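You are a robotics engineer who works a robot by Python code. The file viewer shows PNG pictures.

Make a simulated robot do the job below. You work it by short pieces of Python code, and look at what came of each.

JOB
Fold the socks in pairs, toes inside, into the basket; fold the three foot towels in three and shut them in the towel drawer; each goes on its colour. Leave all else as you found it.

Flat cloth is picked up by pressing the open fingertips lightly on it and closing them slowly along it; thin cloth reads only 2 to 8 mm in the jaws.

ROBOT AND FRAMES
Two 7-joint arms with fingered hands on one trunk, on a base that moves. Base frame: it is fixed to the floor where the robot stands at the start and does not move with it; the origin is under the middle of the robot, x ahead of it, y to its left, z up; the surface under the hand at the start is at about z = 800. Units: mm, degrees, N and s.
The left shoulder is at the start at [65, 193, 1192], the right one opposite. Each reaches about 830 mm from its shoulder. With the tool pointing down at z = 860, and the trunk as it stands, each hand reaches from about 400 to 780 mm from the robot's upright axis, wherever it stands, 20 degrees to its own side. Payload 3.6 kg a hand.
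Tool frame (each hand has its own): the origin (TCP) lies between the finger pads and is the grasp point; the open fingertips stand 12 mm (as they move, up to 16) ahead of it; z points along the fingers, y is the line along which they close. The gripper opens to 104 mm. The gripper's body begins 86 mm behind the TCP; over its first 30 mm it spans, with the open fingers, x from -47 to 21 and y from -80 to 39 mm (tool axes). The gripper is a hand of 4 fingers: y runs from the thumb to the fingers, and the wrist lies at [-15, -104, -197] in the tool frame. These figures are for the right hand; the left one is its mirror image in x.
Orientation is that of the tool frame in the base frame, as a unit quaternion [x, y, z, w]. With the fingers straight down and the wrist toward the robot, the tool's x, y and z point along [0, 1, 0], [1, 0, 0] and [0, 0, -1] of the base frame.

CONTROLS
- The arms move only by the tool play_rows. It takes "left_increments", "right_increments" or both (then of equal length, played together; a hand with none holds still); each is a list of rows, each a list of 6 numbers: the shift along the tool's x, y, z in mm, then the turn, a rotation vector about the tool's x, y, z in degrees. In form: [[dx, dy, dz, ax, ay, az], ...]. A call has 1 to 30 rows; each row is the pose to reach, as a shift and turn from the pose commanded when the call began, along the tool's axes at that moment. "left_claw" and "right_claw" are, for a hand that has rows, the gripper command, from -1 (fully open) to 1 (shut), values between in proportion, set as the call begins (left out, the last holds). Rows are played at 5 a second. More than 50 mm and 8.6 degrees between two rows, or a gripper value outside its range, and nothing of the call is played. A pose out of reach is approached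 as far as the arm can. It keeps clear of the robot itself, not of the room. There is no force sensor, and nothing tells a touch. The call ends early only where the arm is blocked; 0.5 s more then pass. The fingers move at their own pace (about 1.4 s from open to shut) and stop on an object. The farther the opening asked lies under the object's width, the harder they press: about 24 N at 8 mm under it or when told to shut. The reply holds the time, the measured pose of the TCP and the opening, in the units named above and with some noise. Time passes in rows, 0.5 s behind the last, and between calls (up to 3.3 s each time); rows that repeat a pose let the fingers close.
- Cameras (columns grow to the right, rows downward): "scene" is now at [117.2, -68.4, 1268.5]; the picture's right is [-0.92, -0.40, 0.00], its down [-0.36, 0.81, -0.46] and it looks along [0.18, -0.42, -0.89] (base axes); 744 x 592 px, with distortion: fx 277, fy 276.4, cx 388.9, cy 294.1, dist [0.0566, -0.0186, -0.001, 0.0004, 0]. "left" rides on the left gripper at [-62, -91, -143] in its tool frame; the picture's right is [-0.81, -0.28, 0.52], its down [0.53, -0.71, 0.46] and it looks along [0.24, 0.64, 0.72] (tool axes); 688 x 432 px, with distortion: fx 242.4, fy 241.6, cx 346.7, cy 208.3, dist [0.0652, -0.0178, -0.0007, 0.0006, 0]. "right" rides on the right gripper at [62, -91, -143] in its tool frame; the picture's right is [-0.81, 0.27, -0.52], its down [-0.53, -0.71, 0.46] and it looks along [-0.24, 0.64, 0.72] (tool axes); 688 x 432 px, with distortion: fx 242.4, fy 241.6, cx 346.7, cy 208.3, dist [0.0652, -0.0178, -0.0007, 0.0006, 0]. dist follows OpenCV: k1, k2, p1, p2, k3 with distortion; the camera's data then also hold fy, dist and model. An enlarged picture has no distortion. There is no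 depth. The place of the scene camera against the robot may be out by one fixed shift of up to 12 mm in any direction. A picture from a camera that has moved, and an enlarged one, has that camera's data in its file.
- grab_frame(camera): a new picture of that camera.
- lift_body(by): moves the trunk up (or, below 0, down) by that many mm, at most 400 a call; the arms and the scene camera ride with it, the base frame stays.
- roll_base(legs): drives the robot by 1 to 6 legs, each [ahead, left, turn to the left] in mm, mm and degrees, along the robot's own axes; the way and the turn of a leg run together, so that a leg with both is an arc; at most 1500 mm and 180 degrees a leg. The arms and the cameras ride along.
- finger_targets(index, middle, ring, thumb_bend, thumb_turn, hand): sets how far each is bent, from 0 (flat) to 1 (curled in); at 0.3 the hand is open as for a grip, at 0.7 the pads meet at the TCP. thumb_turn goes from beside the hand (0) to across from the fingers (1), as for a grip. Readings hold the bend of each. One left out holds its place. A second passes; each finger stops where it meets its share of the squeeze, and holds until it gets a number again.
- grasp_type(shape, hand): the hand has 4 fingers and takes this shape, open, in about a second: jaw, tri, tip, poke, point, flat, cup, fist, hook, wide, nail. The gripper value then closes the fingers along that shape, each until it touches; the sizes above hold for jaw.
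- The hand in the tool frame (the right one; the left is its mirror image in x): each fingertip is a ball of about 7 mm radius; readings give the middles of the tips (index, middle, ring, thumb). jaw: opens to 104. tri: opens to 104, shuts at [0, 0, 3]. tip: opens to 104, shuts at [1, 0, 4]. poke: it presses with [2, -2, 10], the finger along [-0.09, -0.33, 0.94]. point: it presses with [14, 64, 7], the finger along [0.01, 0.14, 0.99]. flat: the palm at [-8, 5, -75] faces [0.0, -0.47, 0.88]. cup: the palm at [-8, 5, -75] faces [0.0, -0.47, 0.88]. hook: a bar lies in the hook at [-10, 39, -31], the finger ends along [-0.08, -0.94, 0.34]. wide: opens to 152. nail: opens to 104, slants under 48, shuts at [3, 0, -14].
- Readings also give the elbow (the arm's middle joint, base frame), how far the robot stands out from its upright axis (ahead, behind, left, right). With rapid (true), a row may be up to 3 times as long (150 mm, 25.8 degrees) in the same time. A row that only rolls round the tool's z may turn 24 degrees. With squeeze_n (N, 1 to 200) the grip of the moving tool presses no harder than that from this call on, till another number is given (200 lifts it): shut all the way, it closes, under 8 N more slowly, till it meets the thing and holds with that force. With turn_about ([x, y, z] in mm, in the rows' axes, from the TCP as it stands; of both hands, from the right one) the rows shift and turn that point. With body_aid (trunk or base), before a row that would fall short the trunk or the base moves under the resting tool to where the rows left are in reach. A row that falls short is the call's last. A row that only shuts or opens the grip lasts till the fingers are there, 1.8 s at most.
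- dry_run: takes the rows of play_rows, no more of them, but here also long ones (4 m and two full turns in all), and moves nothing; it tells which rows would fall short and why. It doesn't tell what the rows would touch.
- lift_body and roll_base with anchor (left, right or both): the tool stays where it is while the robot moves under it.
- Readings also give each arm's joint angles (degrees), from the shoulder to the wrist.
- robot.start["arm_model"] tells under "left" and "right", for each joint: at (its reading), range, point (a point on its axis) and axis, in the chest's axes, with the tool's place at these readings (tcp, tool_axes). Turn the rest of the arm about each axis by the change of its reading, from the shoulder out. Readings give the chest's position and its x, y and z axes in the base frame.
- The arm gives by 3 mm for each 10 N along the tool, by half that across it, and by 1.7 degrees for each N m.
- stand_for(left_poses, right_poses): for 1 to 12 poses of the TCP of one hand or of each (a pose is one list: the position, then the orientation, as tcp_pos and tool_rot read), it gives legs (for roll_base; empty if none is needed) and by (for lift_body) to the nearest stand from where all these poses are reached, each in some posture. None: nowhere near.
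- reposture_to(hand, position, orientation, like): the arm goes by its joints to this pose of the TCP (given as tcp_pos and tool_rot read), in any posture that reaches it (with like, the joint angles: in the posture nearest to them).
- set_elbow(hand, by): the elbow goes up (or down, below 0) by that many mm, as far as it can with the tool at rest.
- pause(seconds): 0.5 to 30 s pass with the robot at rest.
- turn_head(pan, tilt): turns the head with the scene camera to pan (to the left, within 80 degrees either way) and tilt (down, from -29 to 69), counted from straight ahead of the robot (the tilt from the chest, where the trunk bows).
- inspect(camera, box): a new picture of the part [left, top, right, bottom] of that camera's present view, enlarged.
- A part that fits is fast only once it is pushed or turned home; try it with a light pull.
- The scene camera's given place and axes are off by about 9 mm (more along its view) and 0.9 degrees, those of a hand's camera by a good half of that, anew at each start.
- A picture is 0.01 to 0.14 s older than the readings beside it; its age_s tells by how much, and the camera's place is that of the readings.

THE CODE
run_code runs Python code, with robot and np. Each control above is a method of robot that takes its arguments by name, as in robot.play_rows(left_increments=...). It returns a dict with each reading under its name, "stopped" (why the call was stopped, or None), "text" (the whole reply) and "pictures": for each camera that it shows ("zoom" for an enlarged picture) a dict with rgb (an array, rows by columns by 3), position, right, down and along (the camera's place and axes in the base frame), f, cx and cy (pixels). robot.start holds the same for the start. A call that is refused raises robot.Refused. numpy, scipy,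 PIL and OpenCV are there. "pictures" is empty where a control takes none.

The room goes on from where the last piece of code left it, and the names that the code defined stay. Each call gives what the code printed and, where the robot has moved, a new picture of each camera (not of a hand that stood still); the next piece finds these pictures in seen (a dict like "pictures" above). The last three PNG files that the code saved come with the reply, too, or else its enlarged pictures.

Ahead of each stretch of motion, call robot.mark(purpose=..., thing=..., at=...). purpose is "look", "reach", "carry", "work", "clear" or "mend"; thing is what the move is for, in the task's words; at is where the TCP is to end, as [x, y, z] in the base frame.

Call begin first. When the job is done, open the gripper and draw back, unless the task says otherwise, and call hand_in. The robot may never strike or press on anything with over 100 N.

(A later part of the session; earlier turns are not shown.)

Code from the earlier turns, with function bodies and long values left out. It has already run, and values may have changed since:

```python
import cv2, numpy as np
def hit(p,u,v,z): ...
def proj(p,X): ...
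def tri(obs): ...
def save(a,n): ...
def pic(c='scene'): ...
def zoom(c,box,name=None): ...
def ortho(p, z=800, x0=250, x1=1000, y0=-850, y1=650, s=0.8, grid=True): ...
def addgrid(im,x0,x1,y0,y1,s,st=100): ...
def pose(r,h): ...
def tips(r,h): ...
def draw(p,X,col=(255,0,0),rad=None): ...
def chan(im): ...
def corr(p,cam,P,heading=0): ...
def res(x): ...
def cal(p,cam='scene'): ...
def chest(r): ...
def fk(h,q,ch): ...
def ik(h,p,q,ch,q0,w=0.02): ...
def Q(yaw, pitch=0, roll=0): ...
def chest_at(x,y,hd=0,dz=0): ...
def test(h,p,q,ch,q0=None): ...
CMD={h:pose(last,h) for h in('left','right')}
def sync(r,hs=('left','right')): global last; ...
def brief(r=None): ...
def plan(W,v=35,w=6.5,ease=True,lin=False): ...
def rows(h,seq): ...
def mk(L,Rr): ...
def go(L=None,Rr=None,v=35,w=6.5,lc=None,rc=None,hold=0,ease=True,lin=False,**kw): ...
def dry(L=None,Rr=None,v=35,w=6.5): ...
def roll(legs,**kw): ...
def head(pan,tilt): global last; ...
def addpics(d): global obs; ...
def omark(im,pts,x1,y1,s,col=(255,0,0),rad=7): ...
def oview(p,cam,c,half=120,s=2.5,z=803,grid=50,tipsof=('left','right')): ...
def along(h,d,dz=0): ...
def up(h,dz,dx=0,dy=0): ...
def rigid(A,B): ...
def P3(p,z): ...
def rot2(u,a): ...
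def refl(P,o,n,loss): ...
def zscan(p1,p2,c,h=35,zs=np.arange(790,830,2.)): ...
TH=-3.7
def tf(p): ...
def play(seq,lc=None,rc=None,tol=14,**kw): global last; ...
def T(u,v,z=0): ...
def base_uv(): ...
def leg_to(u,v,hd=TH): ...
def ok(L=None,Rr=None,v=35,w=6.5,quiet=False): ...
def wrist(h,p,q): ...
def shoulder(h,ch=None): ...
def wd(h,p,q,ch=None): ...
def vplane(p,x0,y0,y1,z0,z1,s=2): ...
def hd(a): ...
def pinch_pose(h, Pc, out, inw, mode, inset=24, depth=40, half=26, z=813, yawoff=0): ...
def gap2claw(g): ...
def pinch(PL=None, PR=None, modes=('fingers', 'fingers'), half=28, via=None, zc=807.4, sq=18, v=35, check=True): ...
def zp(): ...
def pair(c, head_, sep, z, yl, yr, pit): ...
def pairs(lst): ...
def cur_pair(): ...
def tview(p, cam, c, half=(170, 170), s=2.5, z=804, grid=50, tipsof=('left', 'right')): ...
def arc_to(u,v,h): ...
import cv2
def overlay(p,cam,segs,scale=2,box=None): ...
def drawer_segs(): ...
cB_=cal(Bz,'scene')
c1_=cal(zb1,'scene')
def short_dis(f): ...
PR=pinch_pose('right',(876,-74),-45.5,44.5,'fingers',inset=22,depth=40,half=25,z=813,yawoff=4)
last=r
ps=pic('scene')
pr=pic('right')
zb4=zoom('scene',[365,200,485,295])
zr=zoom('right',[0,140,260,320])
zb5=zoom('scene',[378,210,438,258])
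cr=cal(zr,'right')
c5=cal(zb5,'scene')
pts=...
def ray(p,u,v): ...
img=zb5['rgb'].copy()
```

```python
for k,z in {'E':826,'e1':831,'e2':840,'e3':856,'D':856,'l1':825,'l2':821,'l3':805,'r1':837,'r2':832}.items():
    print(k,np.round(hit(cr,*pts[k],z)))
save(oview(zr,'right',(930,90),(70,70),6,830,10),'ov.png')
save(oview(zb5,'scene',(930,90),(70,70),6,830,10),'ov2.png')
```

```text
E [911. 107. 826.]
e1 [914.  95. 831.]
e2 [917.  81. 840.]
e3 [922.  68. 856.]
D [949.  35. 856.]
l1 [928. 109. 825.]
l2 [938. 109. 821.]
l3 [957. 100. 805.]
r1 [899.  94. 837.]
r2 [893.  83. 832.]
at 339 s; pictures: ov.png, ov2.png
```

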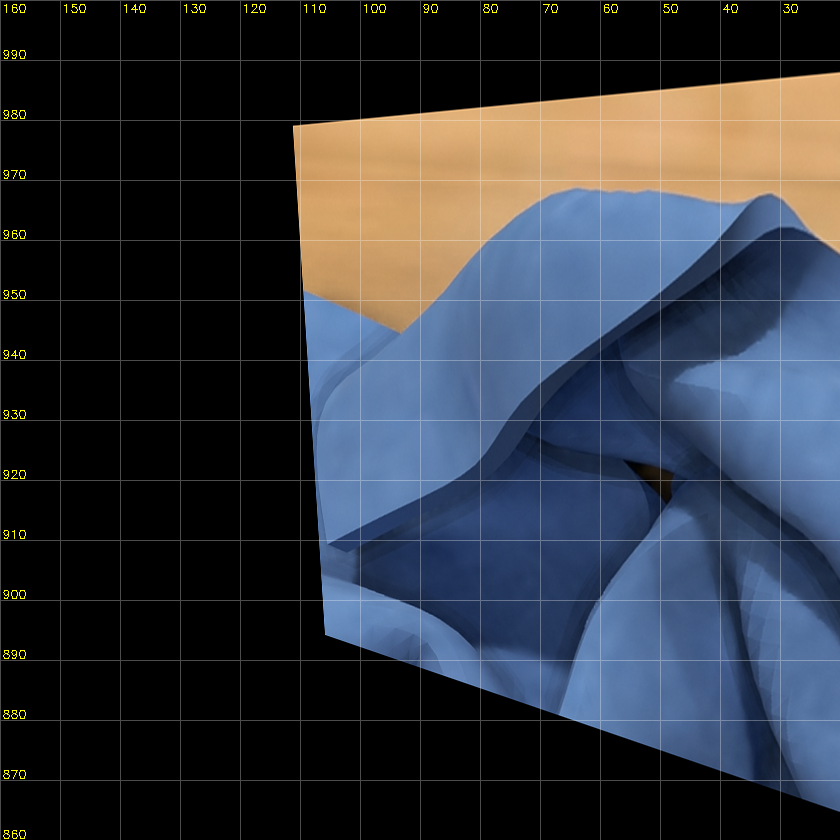

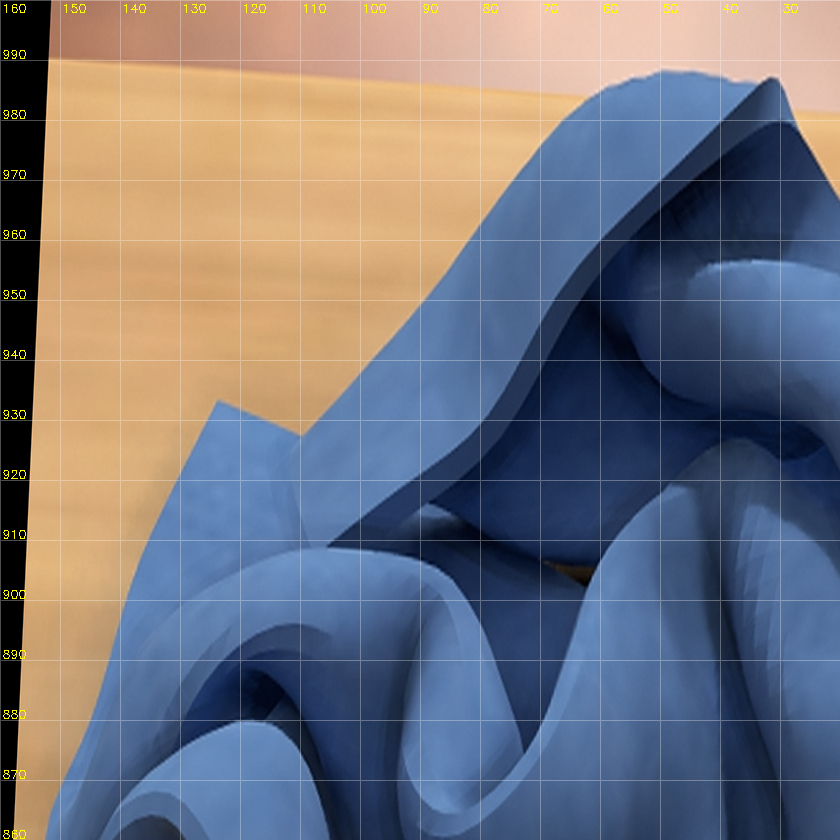

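```python
def pinch2(PL=None,PR=None,modes=('fingers','fingers'),half=25,zc=807.4,sq=13):
    # hands already hover above the pose with the right opening
    hs=[h for h,P_ in (('left',PL),('right',PR)) if P_ is not None]; PP={'left':PL,'right':PR}; md=dict(zip(('left','right'),modes))
    W={h:[(PP[h][0]+np.array([0,0,9]),PP[h][1]),PP[h]] for h in hs}
    go(W.get('left'),W.get('right'),v=[16,6],w=8)
    W={}
    for h in hs:
        t=tips(last,h); zo=min(t[0,2],t[1,2]) if md[h]=='fingers' else t[3,2]
        off=pose(last,h)[0][2]-CMD[h][0][2]; dz=float(np.clip(zc-zo,-3,1.0))
        print(h,'outer tip z',round(zo,1),t[:,2].round(1),'off',round(off,1),'dz',round(dz,1))
        sg=-1 if md[h]=='fingers' else 1
        W[h]=[(along(h,sg*2,dz),None),(along(h,sg*(half-9),dz),None)]
    go(W.get('left'),W.get('right'),v=[2.1,6],ease=False,lc=1 if PL is not None else None,rc=1 if PR is not None else None,hold=3,squeeze_n=sq)
    for h in hs: print(h,pose(last,h)[0],'gap',last[h+'_finger_gap'],last[h+'_fingertips'])
pinch2(None,(PR[0]+np.array([0,0,0.5]),PR[1]),sq=13)
z=zoom('right',[230,170,430,340])
```

```text
right outer tip z 809.3 [809.3 860.8 870.6 812.3] off 0.7 dz -1.9
right [867.3 -35.3 814.9] gap 0.0 [[1.6, 8.0, 4.6], [-9.0, -3.8, -46.5], [-25.5, -7.1, -56.2], [0.0, -10.3, 3.6]]
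at 342 s; pictures: scene, right, 467_zoom.png
```

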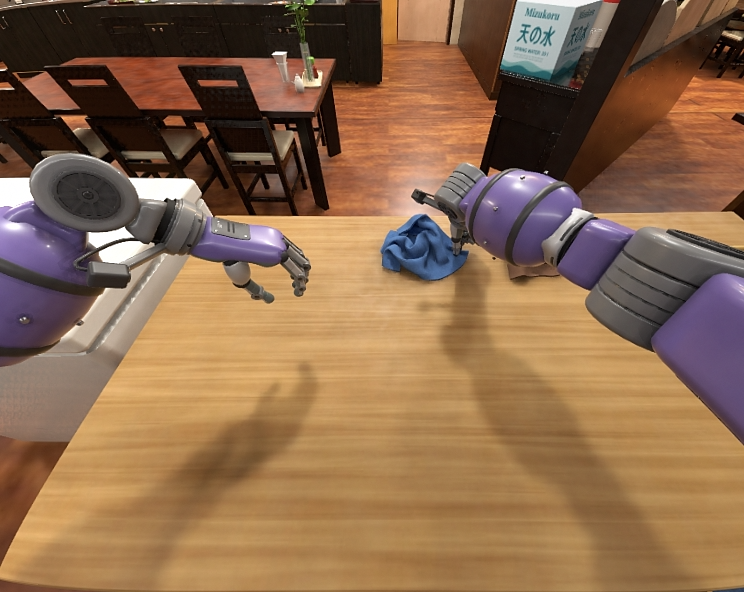

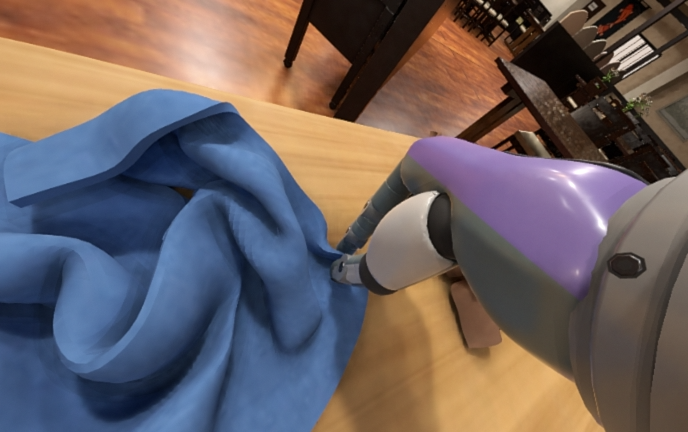

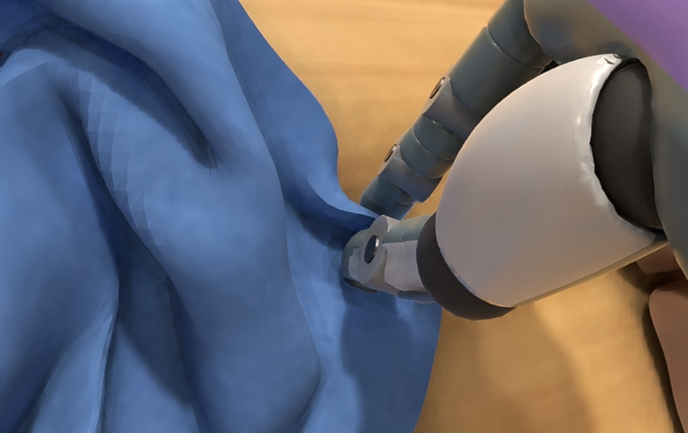

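```python
zr2=zoom('right',[0,70,300,320]); cr2=cal(zr2,'right'); zb6=zoom('scene',[378,210,438,258]); c6=cal(zb6,'scene')
save(zr2['rgb'],'zr2.png'); save(zb6['rgb'],'zb6.png'); print(zr2['rgb'].shape)
```

```text
(433, 688, 3)
at 342 s; pictures: zr2.png, zb6.png
```

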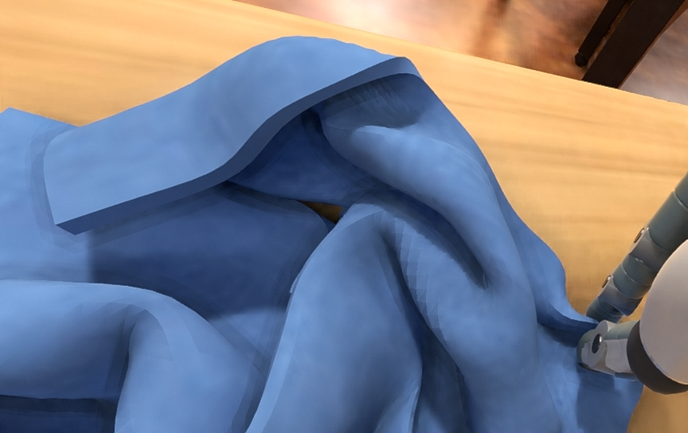

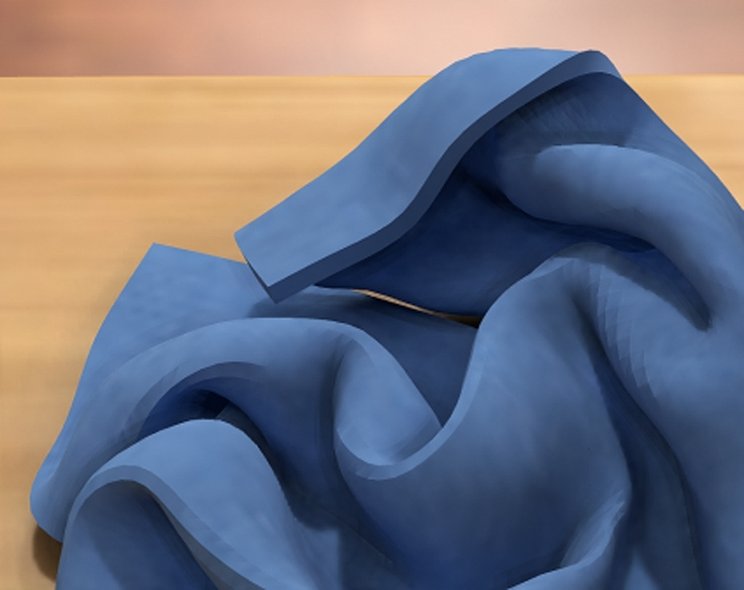

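```python
for nm,a,b in [('E',(56,224),(268,287)),('l',(46,146),(234,235)),('e2',(224,165),(400,215)),('r',(130,289),(335,322)),('D',(405,57),(597,52)),('C',(9,108),(154,243)),('top',(290,37),(505,48))]:
    print(nm,tri([(cr2,*a),(c6,*b)]))
qL=Q(-15,27); PLg=np.array([922,76,843.])
hov=PLg-qL.apply([0,0,50])+np.array([0,0,10])
print(hov,wd('left',PLg,qL),wd('left',hov,qL))
L=[(np.array([780,220,925.]),Q(-45,15)),(hov,qL)]
pR=CMD['right'][0].copy()
Rr=[(pR+np.array([0,0,8]),Q(-20,2)),(pR+np.array([2,0,14]),Q(15,8))]
print(ok(L+[(PLg,qL)],Rr+[Rr[-1]]))
```

```text
E (array([915.618, 101.947, 831.388]), [0.38443517051473575, 0.3844351705147944])
l (array([940.022, 106.449, 824.992]), [0.46203445514093183, 0.46203445514114755])
e2 (array([926.68 ,  74.243, 838.492]), [0.8695381146554371, 0.8695381146555548])
r (array([896.968,  90.237, 837.033]), [0.9874090704982432, 0.9874090704981281])
D (array([949.121,  32.742, 859.6  ]), [1.4341686673645673, 1.4341686673645904])
C (array([968.124, 121.009, 801.673]), [0.16079205008785494, 0.1607920500878165])
top (array([933.628,  57.135, 873.808]), [1.7385433019139633, 1.7385433019138201])
[900.074  81.875 897.55 ] 571 531
True
at 342 s; pictures: scene
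```

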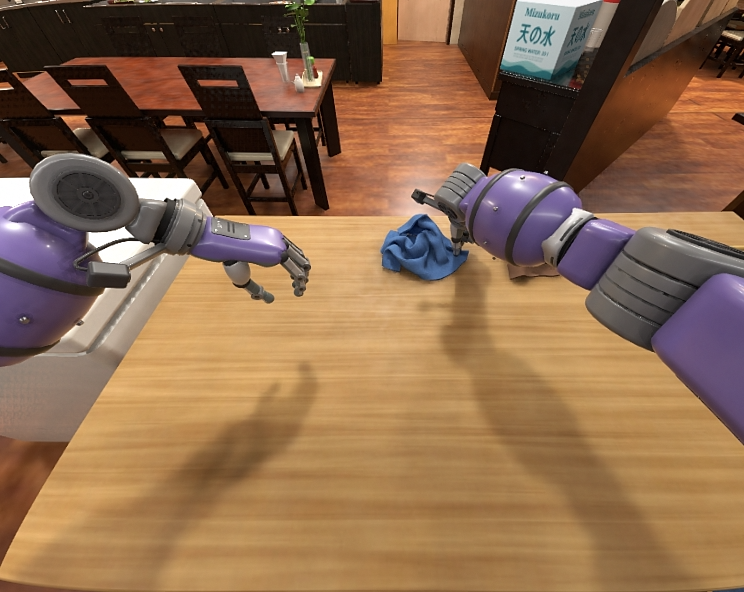

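```python
robot.mark(purpose='reach',thing='blue foot towel (second corner)',at=[930,84,835])
last=robot.grasp_type(shape='tip',hand='left')
qL=Q(-12,30); PLg=np.array([928,84,838.])
hov=PLg-qL.apply([0,0,40])+np.array([0,0,18])
L=[(np.array([780,220,925.]),Q(-45,15)),(hov,qL)]
Rr=[(pR+np.array([0,0,8]),Q(-10,2)),(pR+np.array([2,0,12]),Q(22,8))]
assert ok(L+[(PLg,qL)],Rr+[Rr[-1]])
go(L,Rr,v=35,w=7,lc=gap2claw(30),squeeze_n=8); brief(last)
zb7=zoom('scene',[375,205,455,270]); pl=pic('left'); pr=pic('right')
```

```text
t 345.8 stopped None base [195.9, 178.9, -4.2] chest [242.1, 175.5, 1198.7]
  left [906.5  88.6 891.5] off [-1.9  0.4  0.9] rot 0.4 gap 28.5 elbow [498.1, 319.0, 976.9] q [69, -2, -38, 66, -14, -45, 41]
  right [871.9 -37.1 824.8] off [0.7 0.2 1.2] rot 0.0 gap 0.0 elbow [487.0, -183.4, 1081.8] q [92, 33, -81, 60, 73, -31, 2]
at 346 s; pictures: scene, right, left, 476_zoom.png
```

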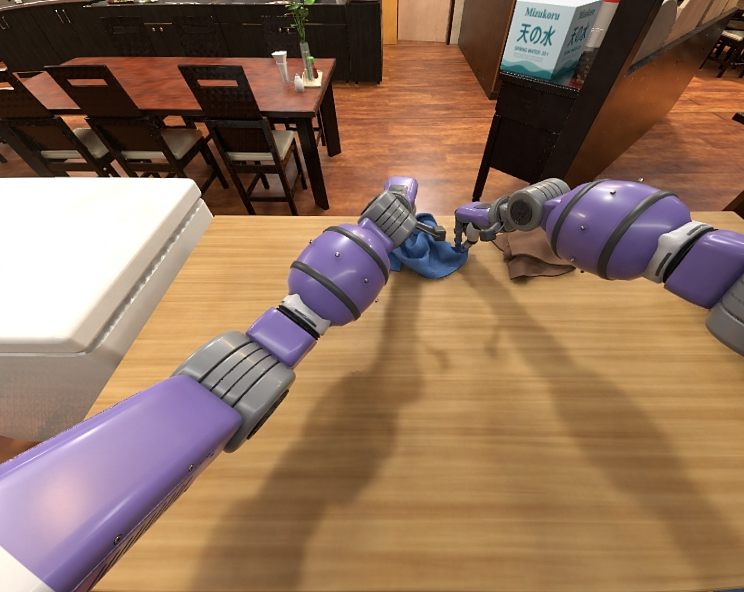

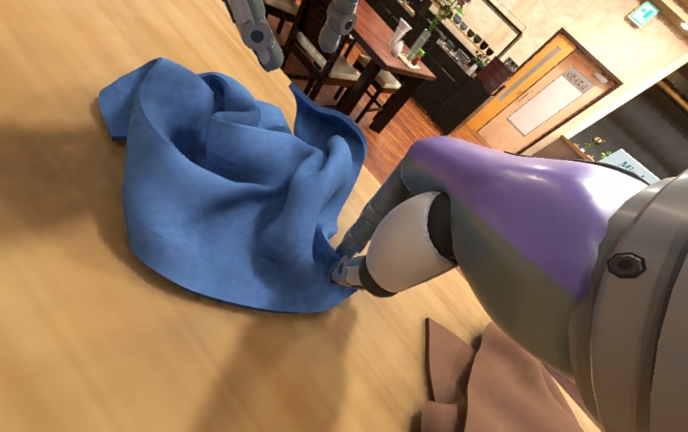

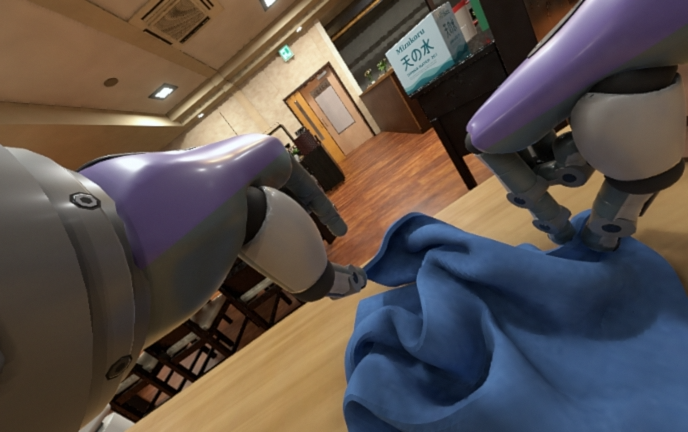

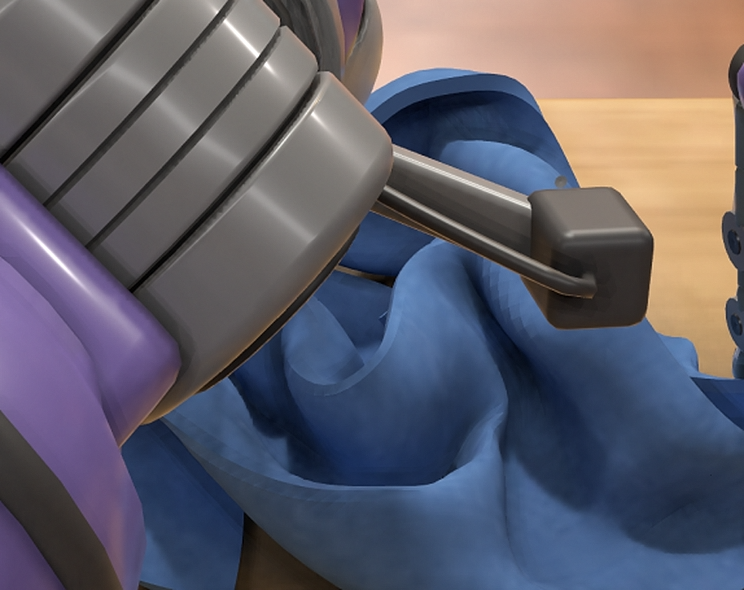

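```python
zr3=zoom('right',[240,30,400,170]); zl3=zoom('left',[320,190,480,310]); save(zr3['rgb'],'zr3.png'); save(zl3['rgb'],'zl3.png'); print(tips(last,'left'))
```

```text
[[926.988  83.163 899.808]
 [882.046 102.048 930.33 ]
 [879.39  120.118 935.722]
 [888.612  92.541 877.801]]
at 346 s; pictures: zr3.png, zl3.png
```

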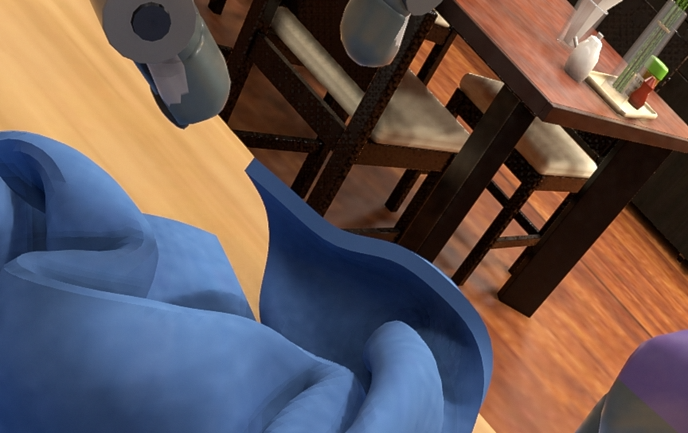

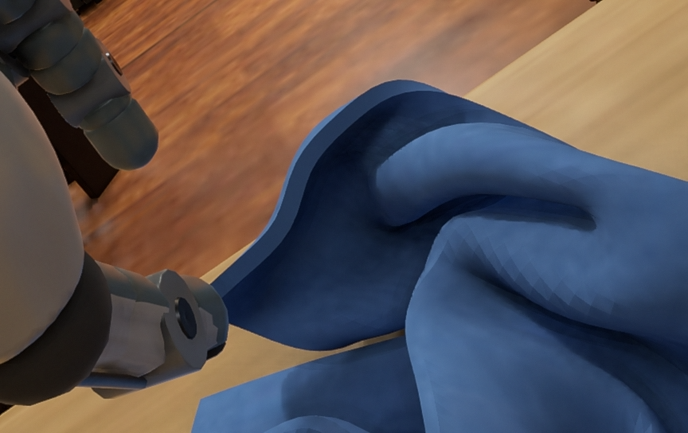

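```python
cR3=cal(zr3,'right'); cL3=cal(zl3,'left')
def match(cA,ptsA,cB,curveB):
    cb=np.array(curveB,float); seg=np.concatenate([np.linspace(cb[i],cb[i+1],15) for i in range(len(cb)-1)])
    out=[]
    for a in ptsA:
        rs=[tri([(cA,*a),(cB,*b)]) for b in seg]; i=int(np.argmin([r[1][0] for r in rs])); out.append(rs[i][0]); print(a,seg[i].round(),rs[i][0].round(1),round(rs[i][1][0],2))
    return np.array(out)
e=match(cR3,[(251,165),(285,195),(330,238),(400,257),(455,297)],cL3,[(190,322),(222,290),(270,238),(288,200),(305,160),(340,120),(385,88),(420,88)])
l=match(cR3,[(247,170),(265,205),(268,245),(262,290),(259,320)],cL3,[(190,308),(228,323),(265,338),(300,348),(340,348),(400,330)])
print(tri([(cR3,215,236),(cL3,200,399)]))
# check with left tips
for t in tips(last,'left')[[0,3]]: print(proj(cR3,t),proj(cL3,t))
```

```text
(251, 165) [211. 301.] [921.8  91.7 858.3] 0.01
(285, 195) [239. 271.] [927.3  82.8 856.6] 0.09
(330, 238) [267. 242.] [944.2  74.5 848.3] 0.02
(400, 257) [303. 166.] [946.6  55.2 858.6] 0.1
(455, 297) [353. 111.] [948.3  36.5 861.7] 0.01
(247, 170) [204. 313.] [927.4  95.9 853.2] 0.07
(265, 205) [209. 316.] [948.   99.2 838.2] 0.05
(268, 245) [239. 327.] [954.8  96.2 825.2] 0.06
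(262, 290) [285. 344.] [950.8  88.6 814.6] 0.04
(259, 320) [329. 348.] [939.9  78.8 813.7] 0.07
(array([964.784, 120.733, 805.932]), [0.05537059019811592, 0.05537059019816585])
[[367.919  31.836]] [[131.456 142.065]]
[[180.03   80.894]] [[187.341 328.06 ]]
at 346 s; pictures: none, as the robot has not moved
```

```python
qL=Q(-12,33); PLg=np.array([943,84.5,846.])
print(wd('left',PLg,qL))
L=[(np.array([915,88,872.]),qL),(PLg,qL)]
assert ok(L,None)
go(L,None,v=14,lc=gap2claw(36)); brief(last); print(tips(last,'left'))
zr3=zoom('right',[240,30,400,170]); zl3=zoom('left',[280,170,440,320])
```

```text
581
t 347.5 stopped None base [195.9, 178.9, -4.3] chest [242.0, 175.3, 1199.3]
  left [941.1  83.9 846.3] off [-1.9 -0.6  0.3] rot 0.2 gap 33.4 elbow [522.1, 302.5, 1007.4] q [76, -4, -48, 42, -26, -29, 64]
  right [871.6 -36.8 824.8] off [0.4 0.5 1.2] rot 0.2 gap 0.0 elbow [487.0, -183.4, 1081.8] q [92, 33, -81, 60, 73, -31, 3]
[[963.655  78.781 856.971]
 [914.413  97.584 883.545]
 [911.45  115.687 888.659]
 [922.067  87.563 830.432]]
at 348 s; pictures: scene, left, 484_zoom.png, 485_zoom.png
```

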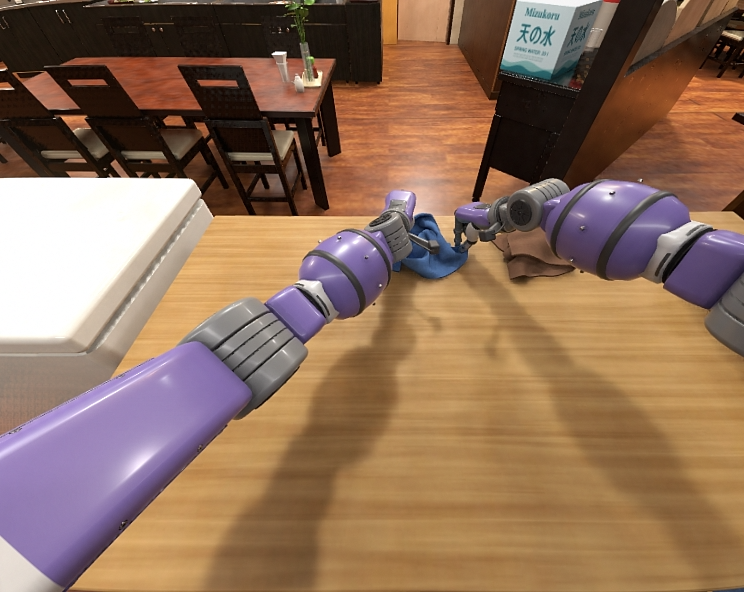

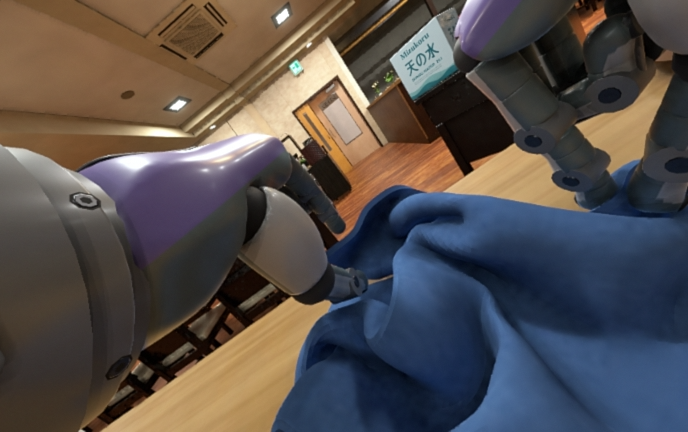

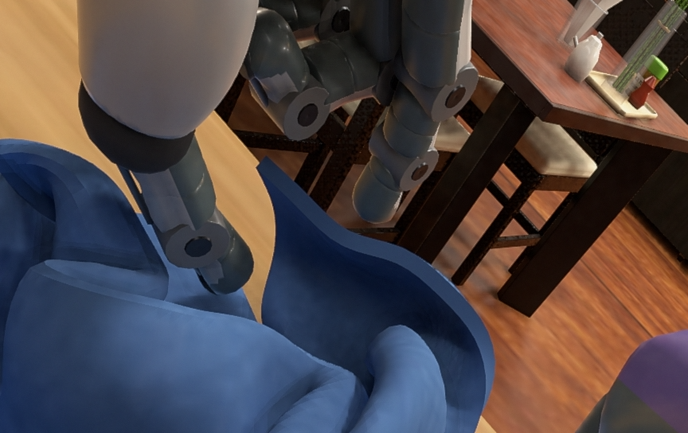

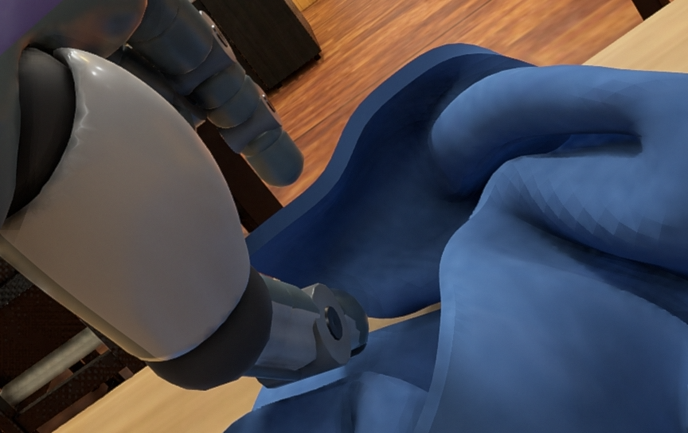

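```python
p2=PLg+qL.apply([0,0,7])+np.array([1,0,0])
go([(p2,qL)],None,v=7,ease=False,lc=1,hold=4,squeeze_n=9); brief(last); print(last['left_fingertips'])
zr3=zoom('right',[240,30,400,170]); zl3=zoom('left',[280,170,440,320])
```

```text
t 349.2 stopped None base [195.9, 178.9, -4.3] chest [242.2, 175.3, 1198.7]
  left [946.2  84.9 839.1] off [-1.5  1.2 -1. ] rot 0.2 gap 0.0 elbow [527.4, 298.5, 1014.4] q [79, -5, -52, 38, -26, -27, 70]
  right [871.6 -36.9 824.8] off [0.4 0.4 1.2] rot 0.2 gap 0.0 elbow [490.3, -186.5, 1079.2] q [92, 33, -81, 61, 73, -31, 3]
[[-1.4, 6.0, 5.6], [7.9, -3.9, -47.0], [25.0, -6.7, -54.9], [0.0, -9.9, 4.5]]
at 349 s; pictures: scene, left, 488_zoom.png, 489_zoom.png
```

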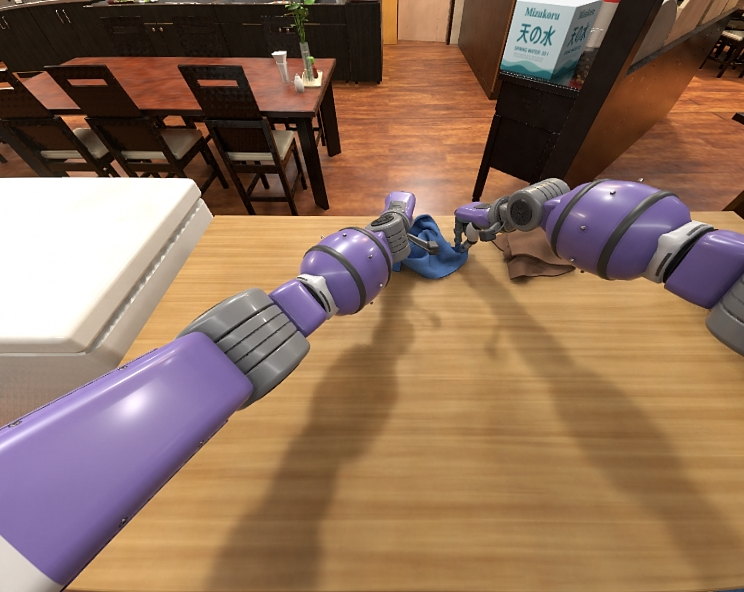

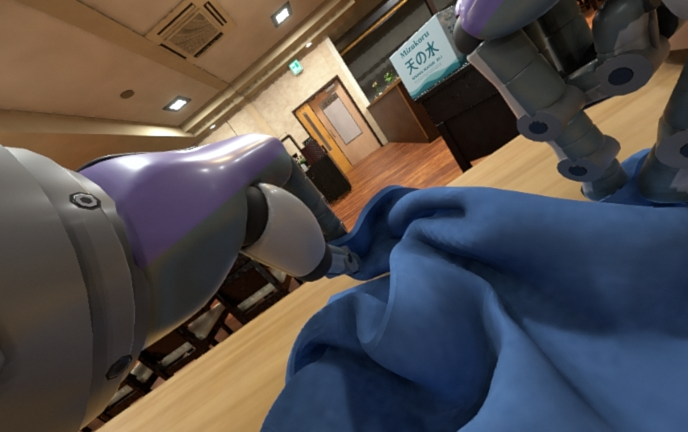

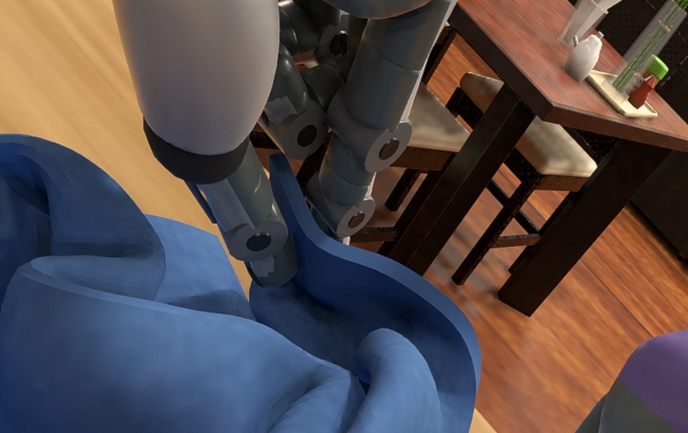

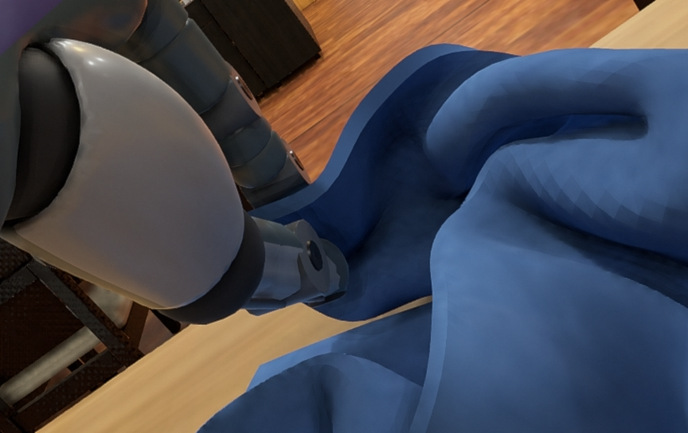

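```python
VC=191
robot.mark(purpose='work',thing='blue foot towel (lift and spread)',at=[float(x) for x in T(890,VC,1150)])
L=[(np.array([935,105,900.]),Q(-12,30)),(np.array([915,160,1010.]),Q(-14,27)),(T(890,VC+98,1150),Q(TH-12,25))]
Rr=[(np.array([872,-45,890.]),Q(18,12)),(np.array([880,-25,1005.]),Q(12,22)),(T(890,VC-98,1150),Q(TH+12,25))]
assert ok(L,Rr)
go(L,Rr,v=32,squeeze_n=8); brief(last); print(last['left_fingertips'],last['right_fingertips'])
z=zoom('scene',[290,70,490,290])
```

```text
t 352.1 stopped None base [195.9, 178.9, -4.3] chest [242.9, 174.9, 1198.0]
  left [ 905.3  232.4 1149.7] off [-1.5  1.4 -0.3] rot 0.3 gap 0.0 elbow [566.3, 464.0, 1127.6] q [100, 26, -44, 86, 36, -72, 30]
  right [ 892.4   35.4 1152. ] off [-1.7  0.   2. ] rot 0.2 gap 0.0 elbow [512.2, -184.1, 1193.2] q [115, 33, -70, 85, 48, -60, 43]
[[-1.8, 5.4, 3.8], [8.9, -1.8, -59.3], [24.6, -4.4, -66.0], [2.8, -8.6, 2.9]] [[2.2, 3.5, 5.3], [-9.0, -2.2, -58.1], [-25.7, -3.9, -65.9], [-1.4, -10.8, 4.5]]
at 352 s; pictures: scene, right, left, 493_zoom.png
```

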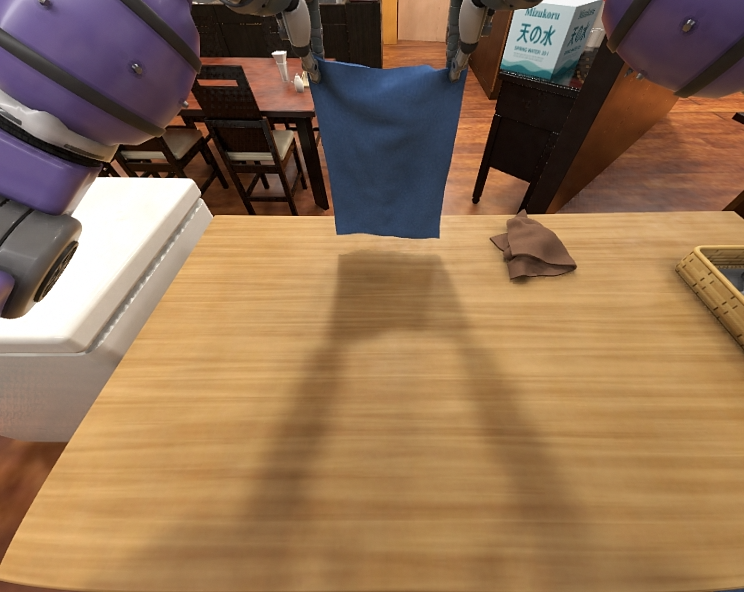

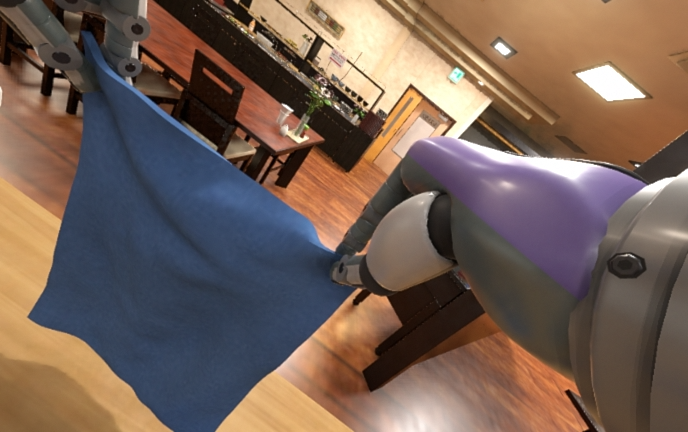

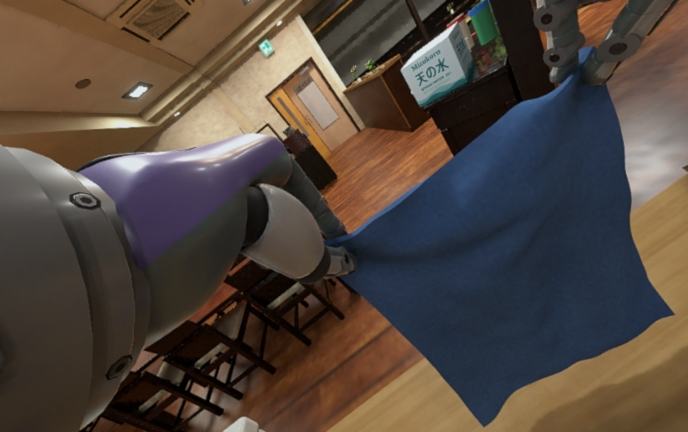

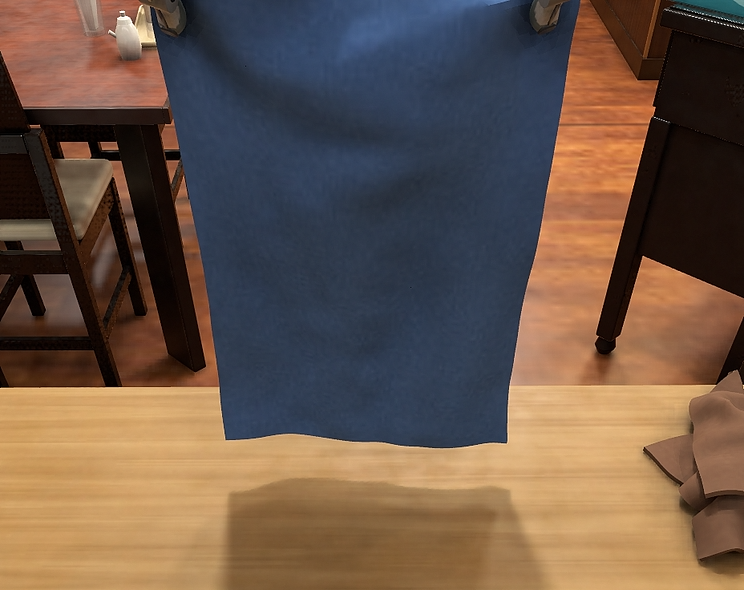

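```python
cz=cal(z,'scene'); pl=pic('left'); pr=pic('right'); cl=cal(pl,'left'); cr=cal(pr,'right')
BL=tri([(cz,226,440),(cl,486,427),(cr,28,317)]); BR=tri([(cz,507,442),(cl,674,315)])
print(tf(BL[0]),BL[1],tf(BR[0]),BR[1],np.linalg.norm(BL[0]-BR[0]))
zt=zoom('scene',[290,20,490,120]); zrr=zoom('right',[30,0,190,120]); zll=zoom('left',[510,10,670,130])
print(tf(tips(last,'left')[3]),tf(tips(last,'right')[3]))
```

```text
[891. 311. 840.] [1.0395163502583677, 2.514324160723102, 3.2126689394639962] [876.  71. 846.] [1.2104313118324168, 1.2104313118324161] 240.10515598247326
[ 883.  294. 1143.] [ 881.   90. 1143.]
at 355 s; pictures: 497_zoom.png, 498_zoom.png, 499_zoom.png
```

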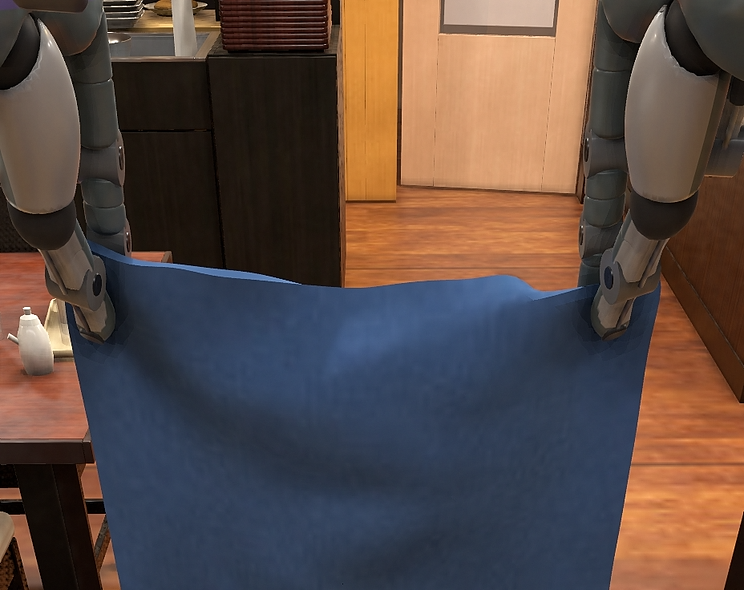

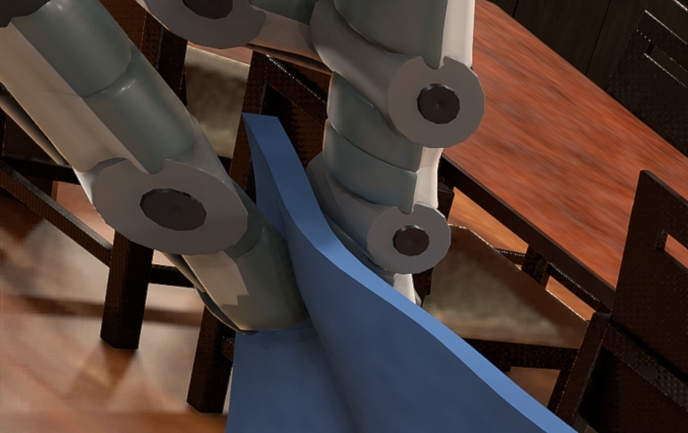

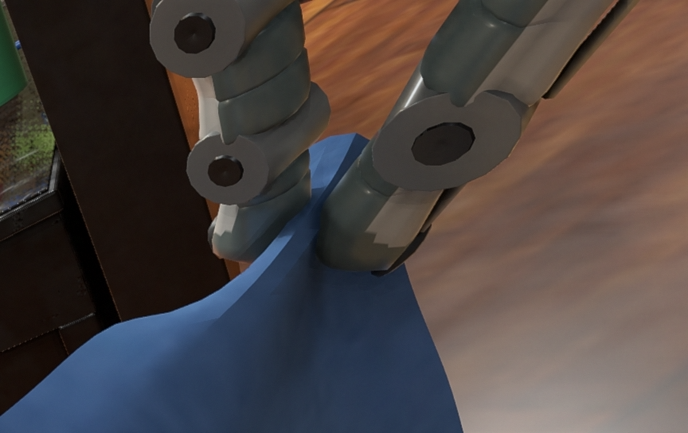

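```python
def both(u,z,pit,sep=198,yaw=12,du=0,vc=None):
    vc=VC if vc is None else vc
    return (T(u+du/2,vc+sep/2,z),Q(TH-yaw,pit)),(T(u-du/2,vc-sep/2,z),Q(TH+yaw,pit))
def unz(lst): return [a for a,b in lst],[b for a,b in lst]
robot.mark(purpose='work',thing='blue foot towel (lay flat)',at=[float(x) for x in T(640,VC,915)])
L,Rr=unz([both(858,1126,25),both(750,1020,25),both(640,915,22)])
assert ok(L,Rr)
go(L,Rr,v=32); brief(last)
z=zoom('scene',[290,200,490,360]); save(tview(z,'scene',(760,VC),(170,170),2.5,804,50),'tv.png')
```

```text
t 358.0 stopped None base [195.9, 178.9, -4.3] chest [242.1, 176.1, 1200.0]
  left [656.5 248.2 915.1] off [-0.9  0.1  0.1] rot 0.4 gap 0.0 elbow [403.4, 575.2, 995.9] q [52, 49, -52, 139, 1, -74, 60]
  right [644.1  50.5 913.7] off [-0.5 -0.  -1.3] rot 0.2 gap 0.0 elbow [393.7, -269.1, 1072.1] q [80, 54, -84, 138, 1, -73, 80]
at 358 s; pictures: scene, right, left, tv.png
```

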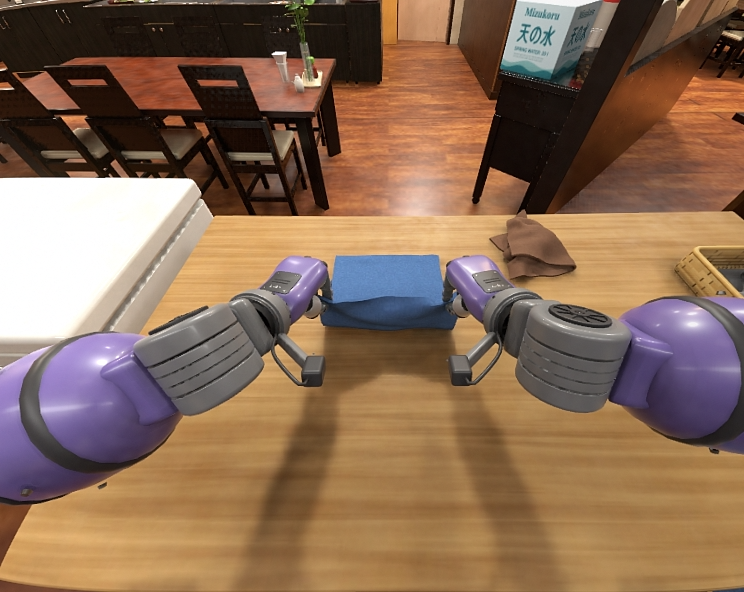

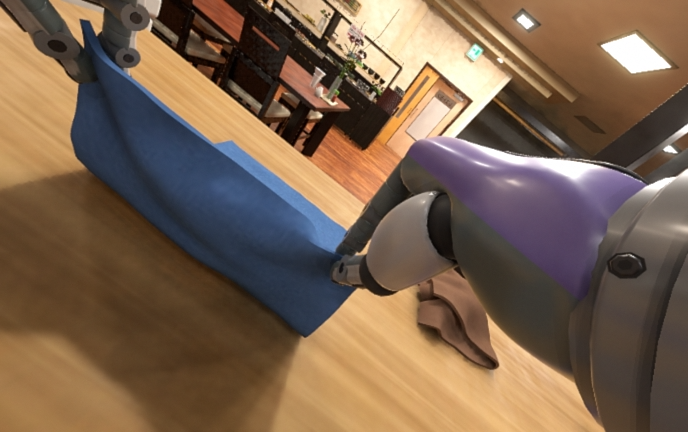

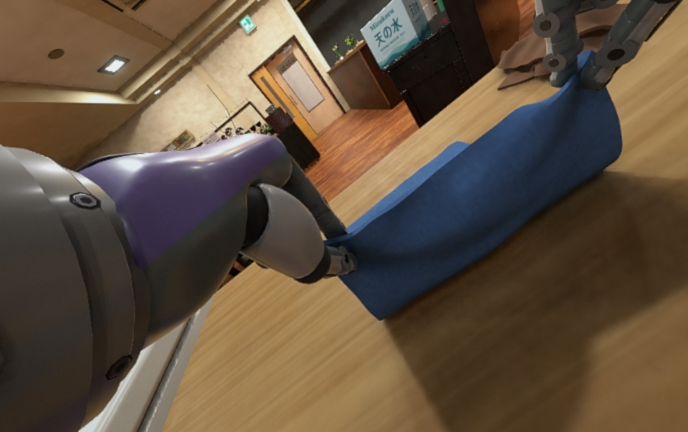

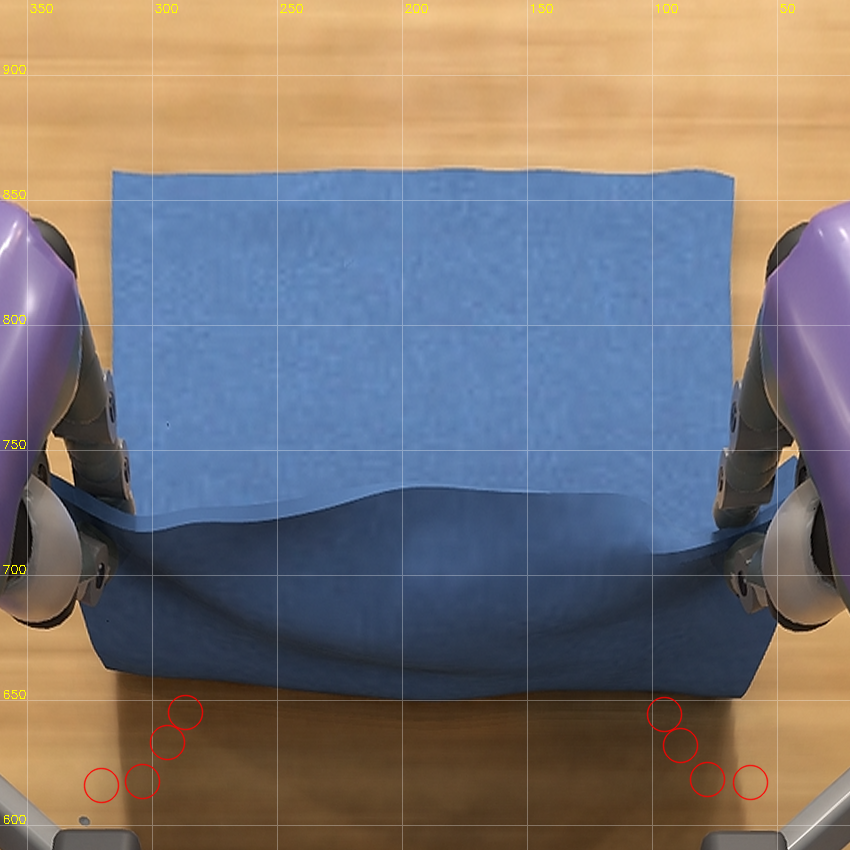

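```python
FAR=861
robot.mark(purpose='work',thing='blue foot towel (first fold)',at=[float(x) for x in T(FAR-136,VC,824)])
L,Rr=unz([both(FAR-184,885,10,sep=200,du=-2),both(FAR-152,848,-3,sep=200,du=-4),both(FAR-136,825,-12,sep=200,du=-6)])
assert ok(L,Rr)
go(L,Rr,v=[22,18,12]); brief(last)
z=zoom('scene',[290,200,490,360]); save(tview(z,'scene',(760,VC),(170,170),2.5,806,50),'tv.png')
```

```text
t 360.5 stopped None base [195.9, 178.9, -4.3] chest [243.7, 175.7, 1200.5]
  left [737.9 243.7 824.4] off [-1.4 -0.1 -0.6] rot 0.1 gap 0.0 elbow [496.0, 491.3, 1009.3] q [72, 32, -55, 96, 38, -80, 38]
  right [731.9  45.8 826.9] off [-0.5  2.   1.9] rot 0.3 gap 0.0 elbow [479.0, -193.4, 1081.8] q [92, 35, -84, 93, 51, -66, 51]
at 361 s; pictures: scene, right, left, tv.png
```

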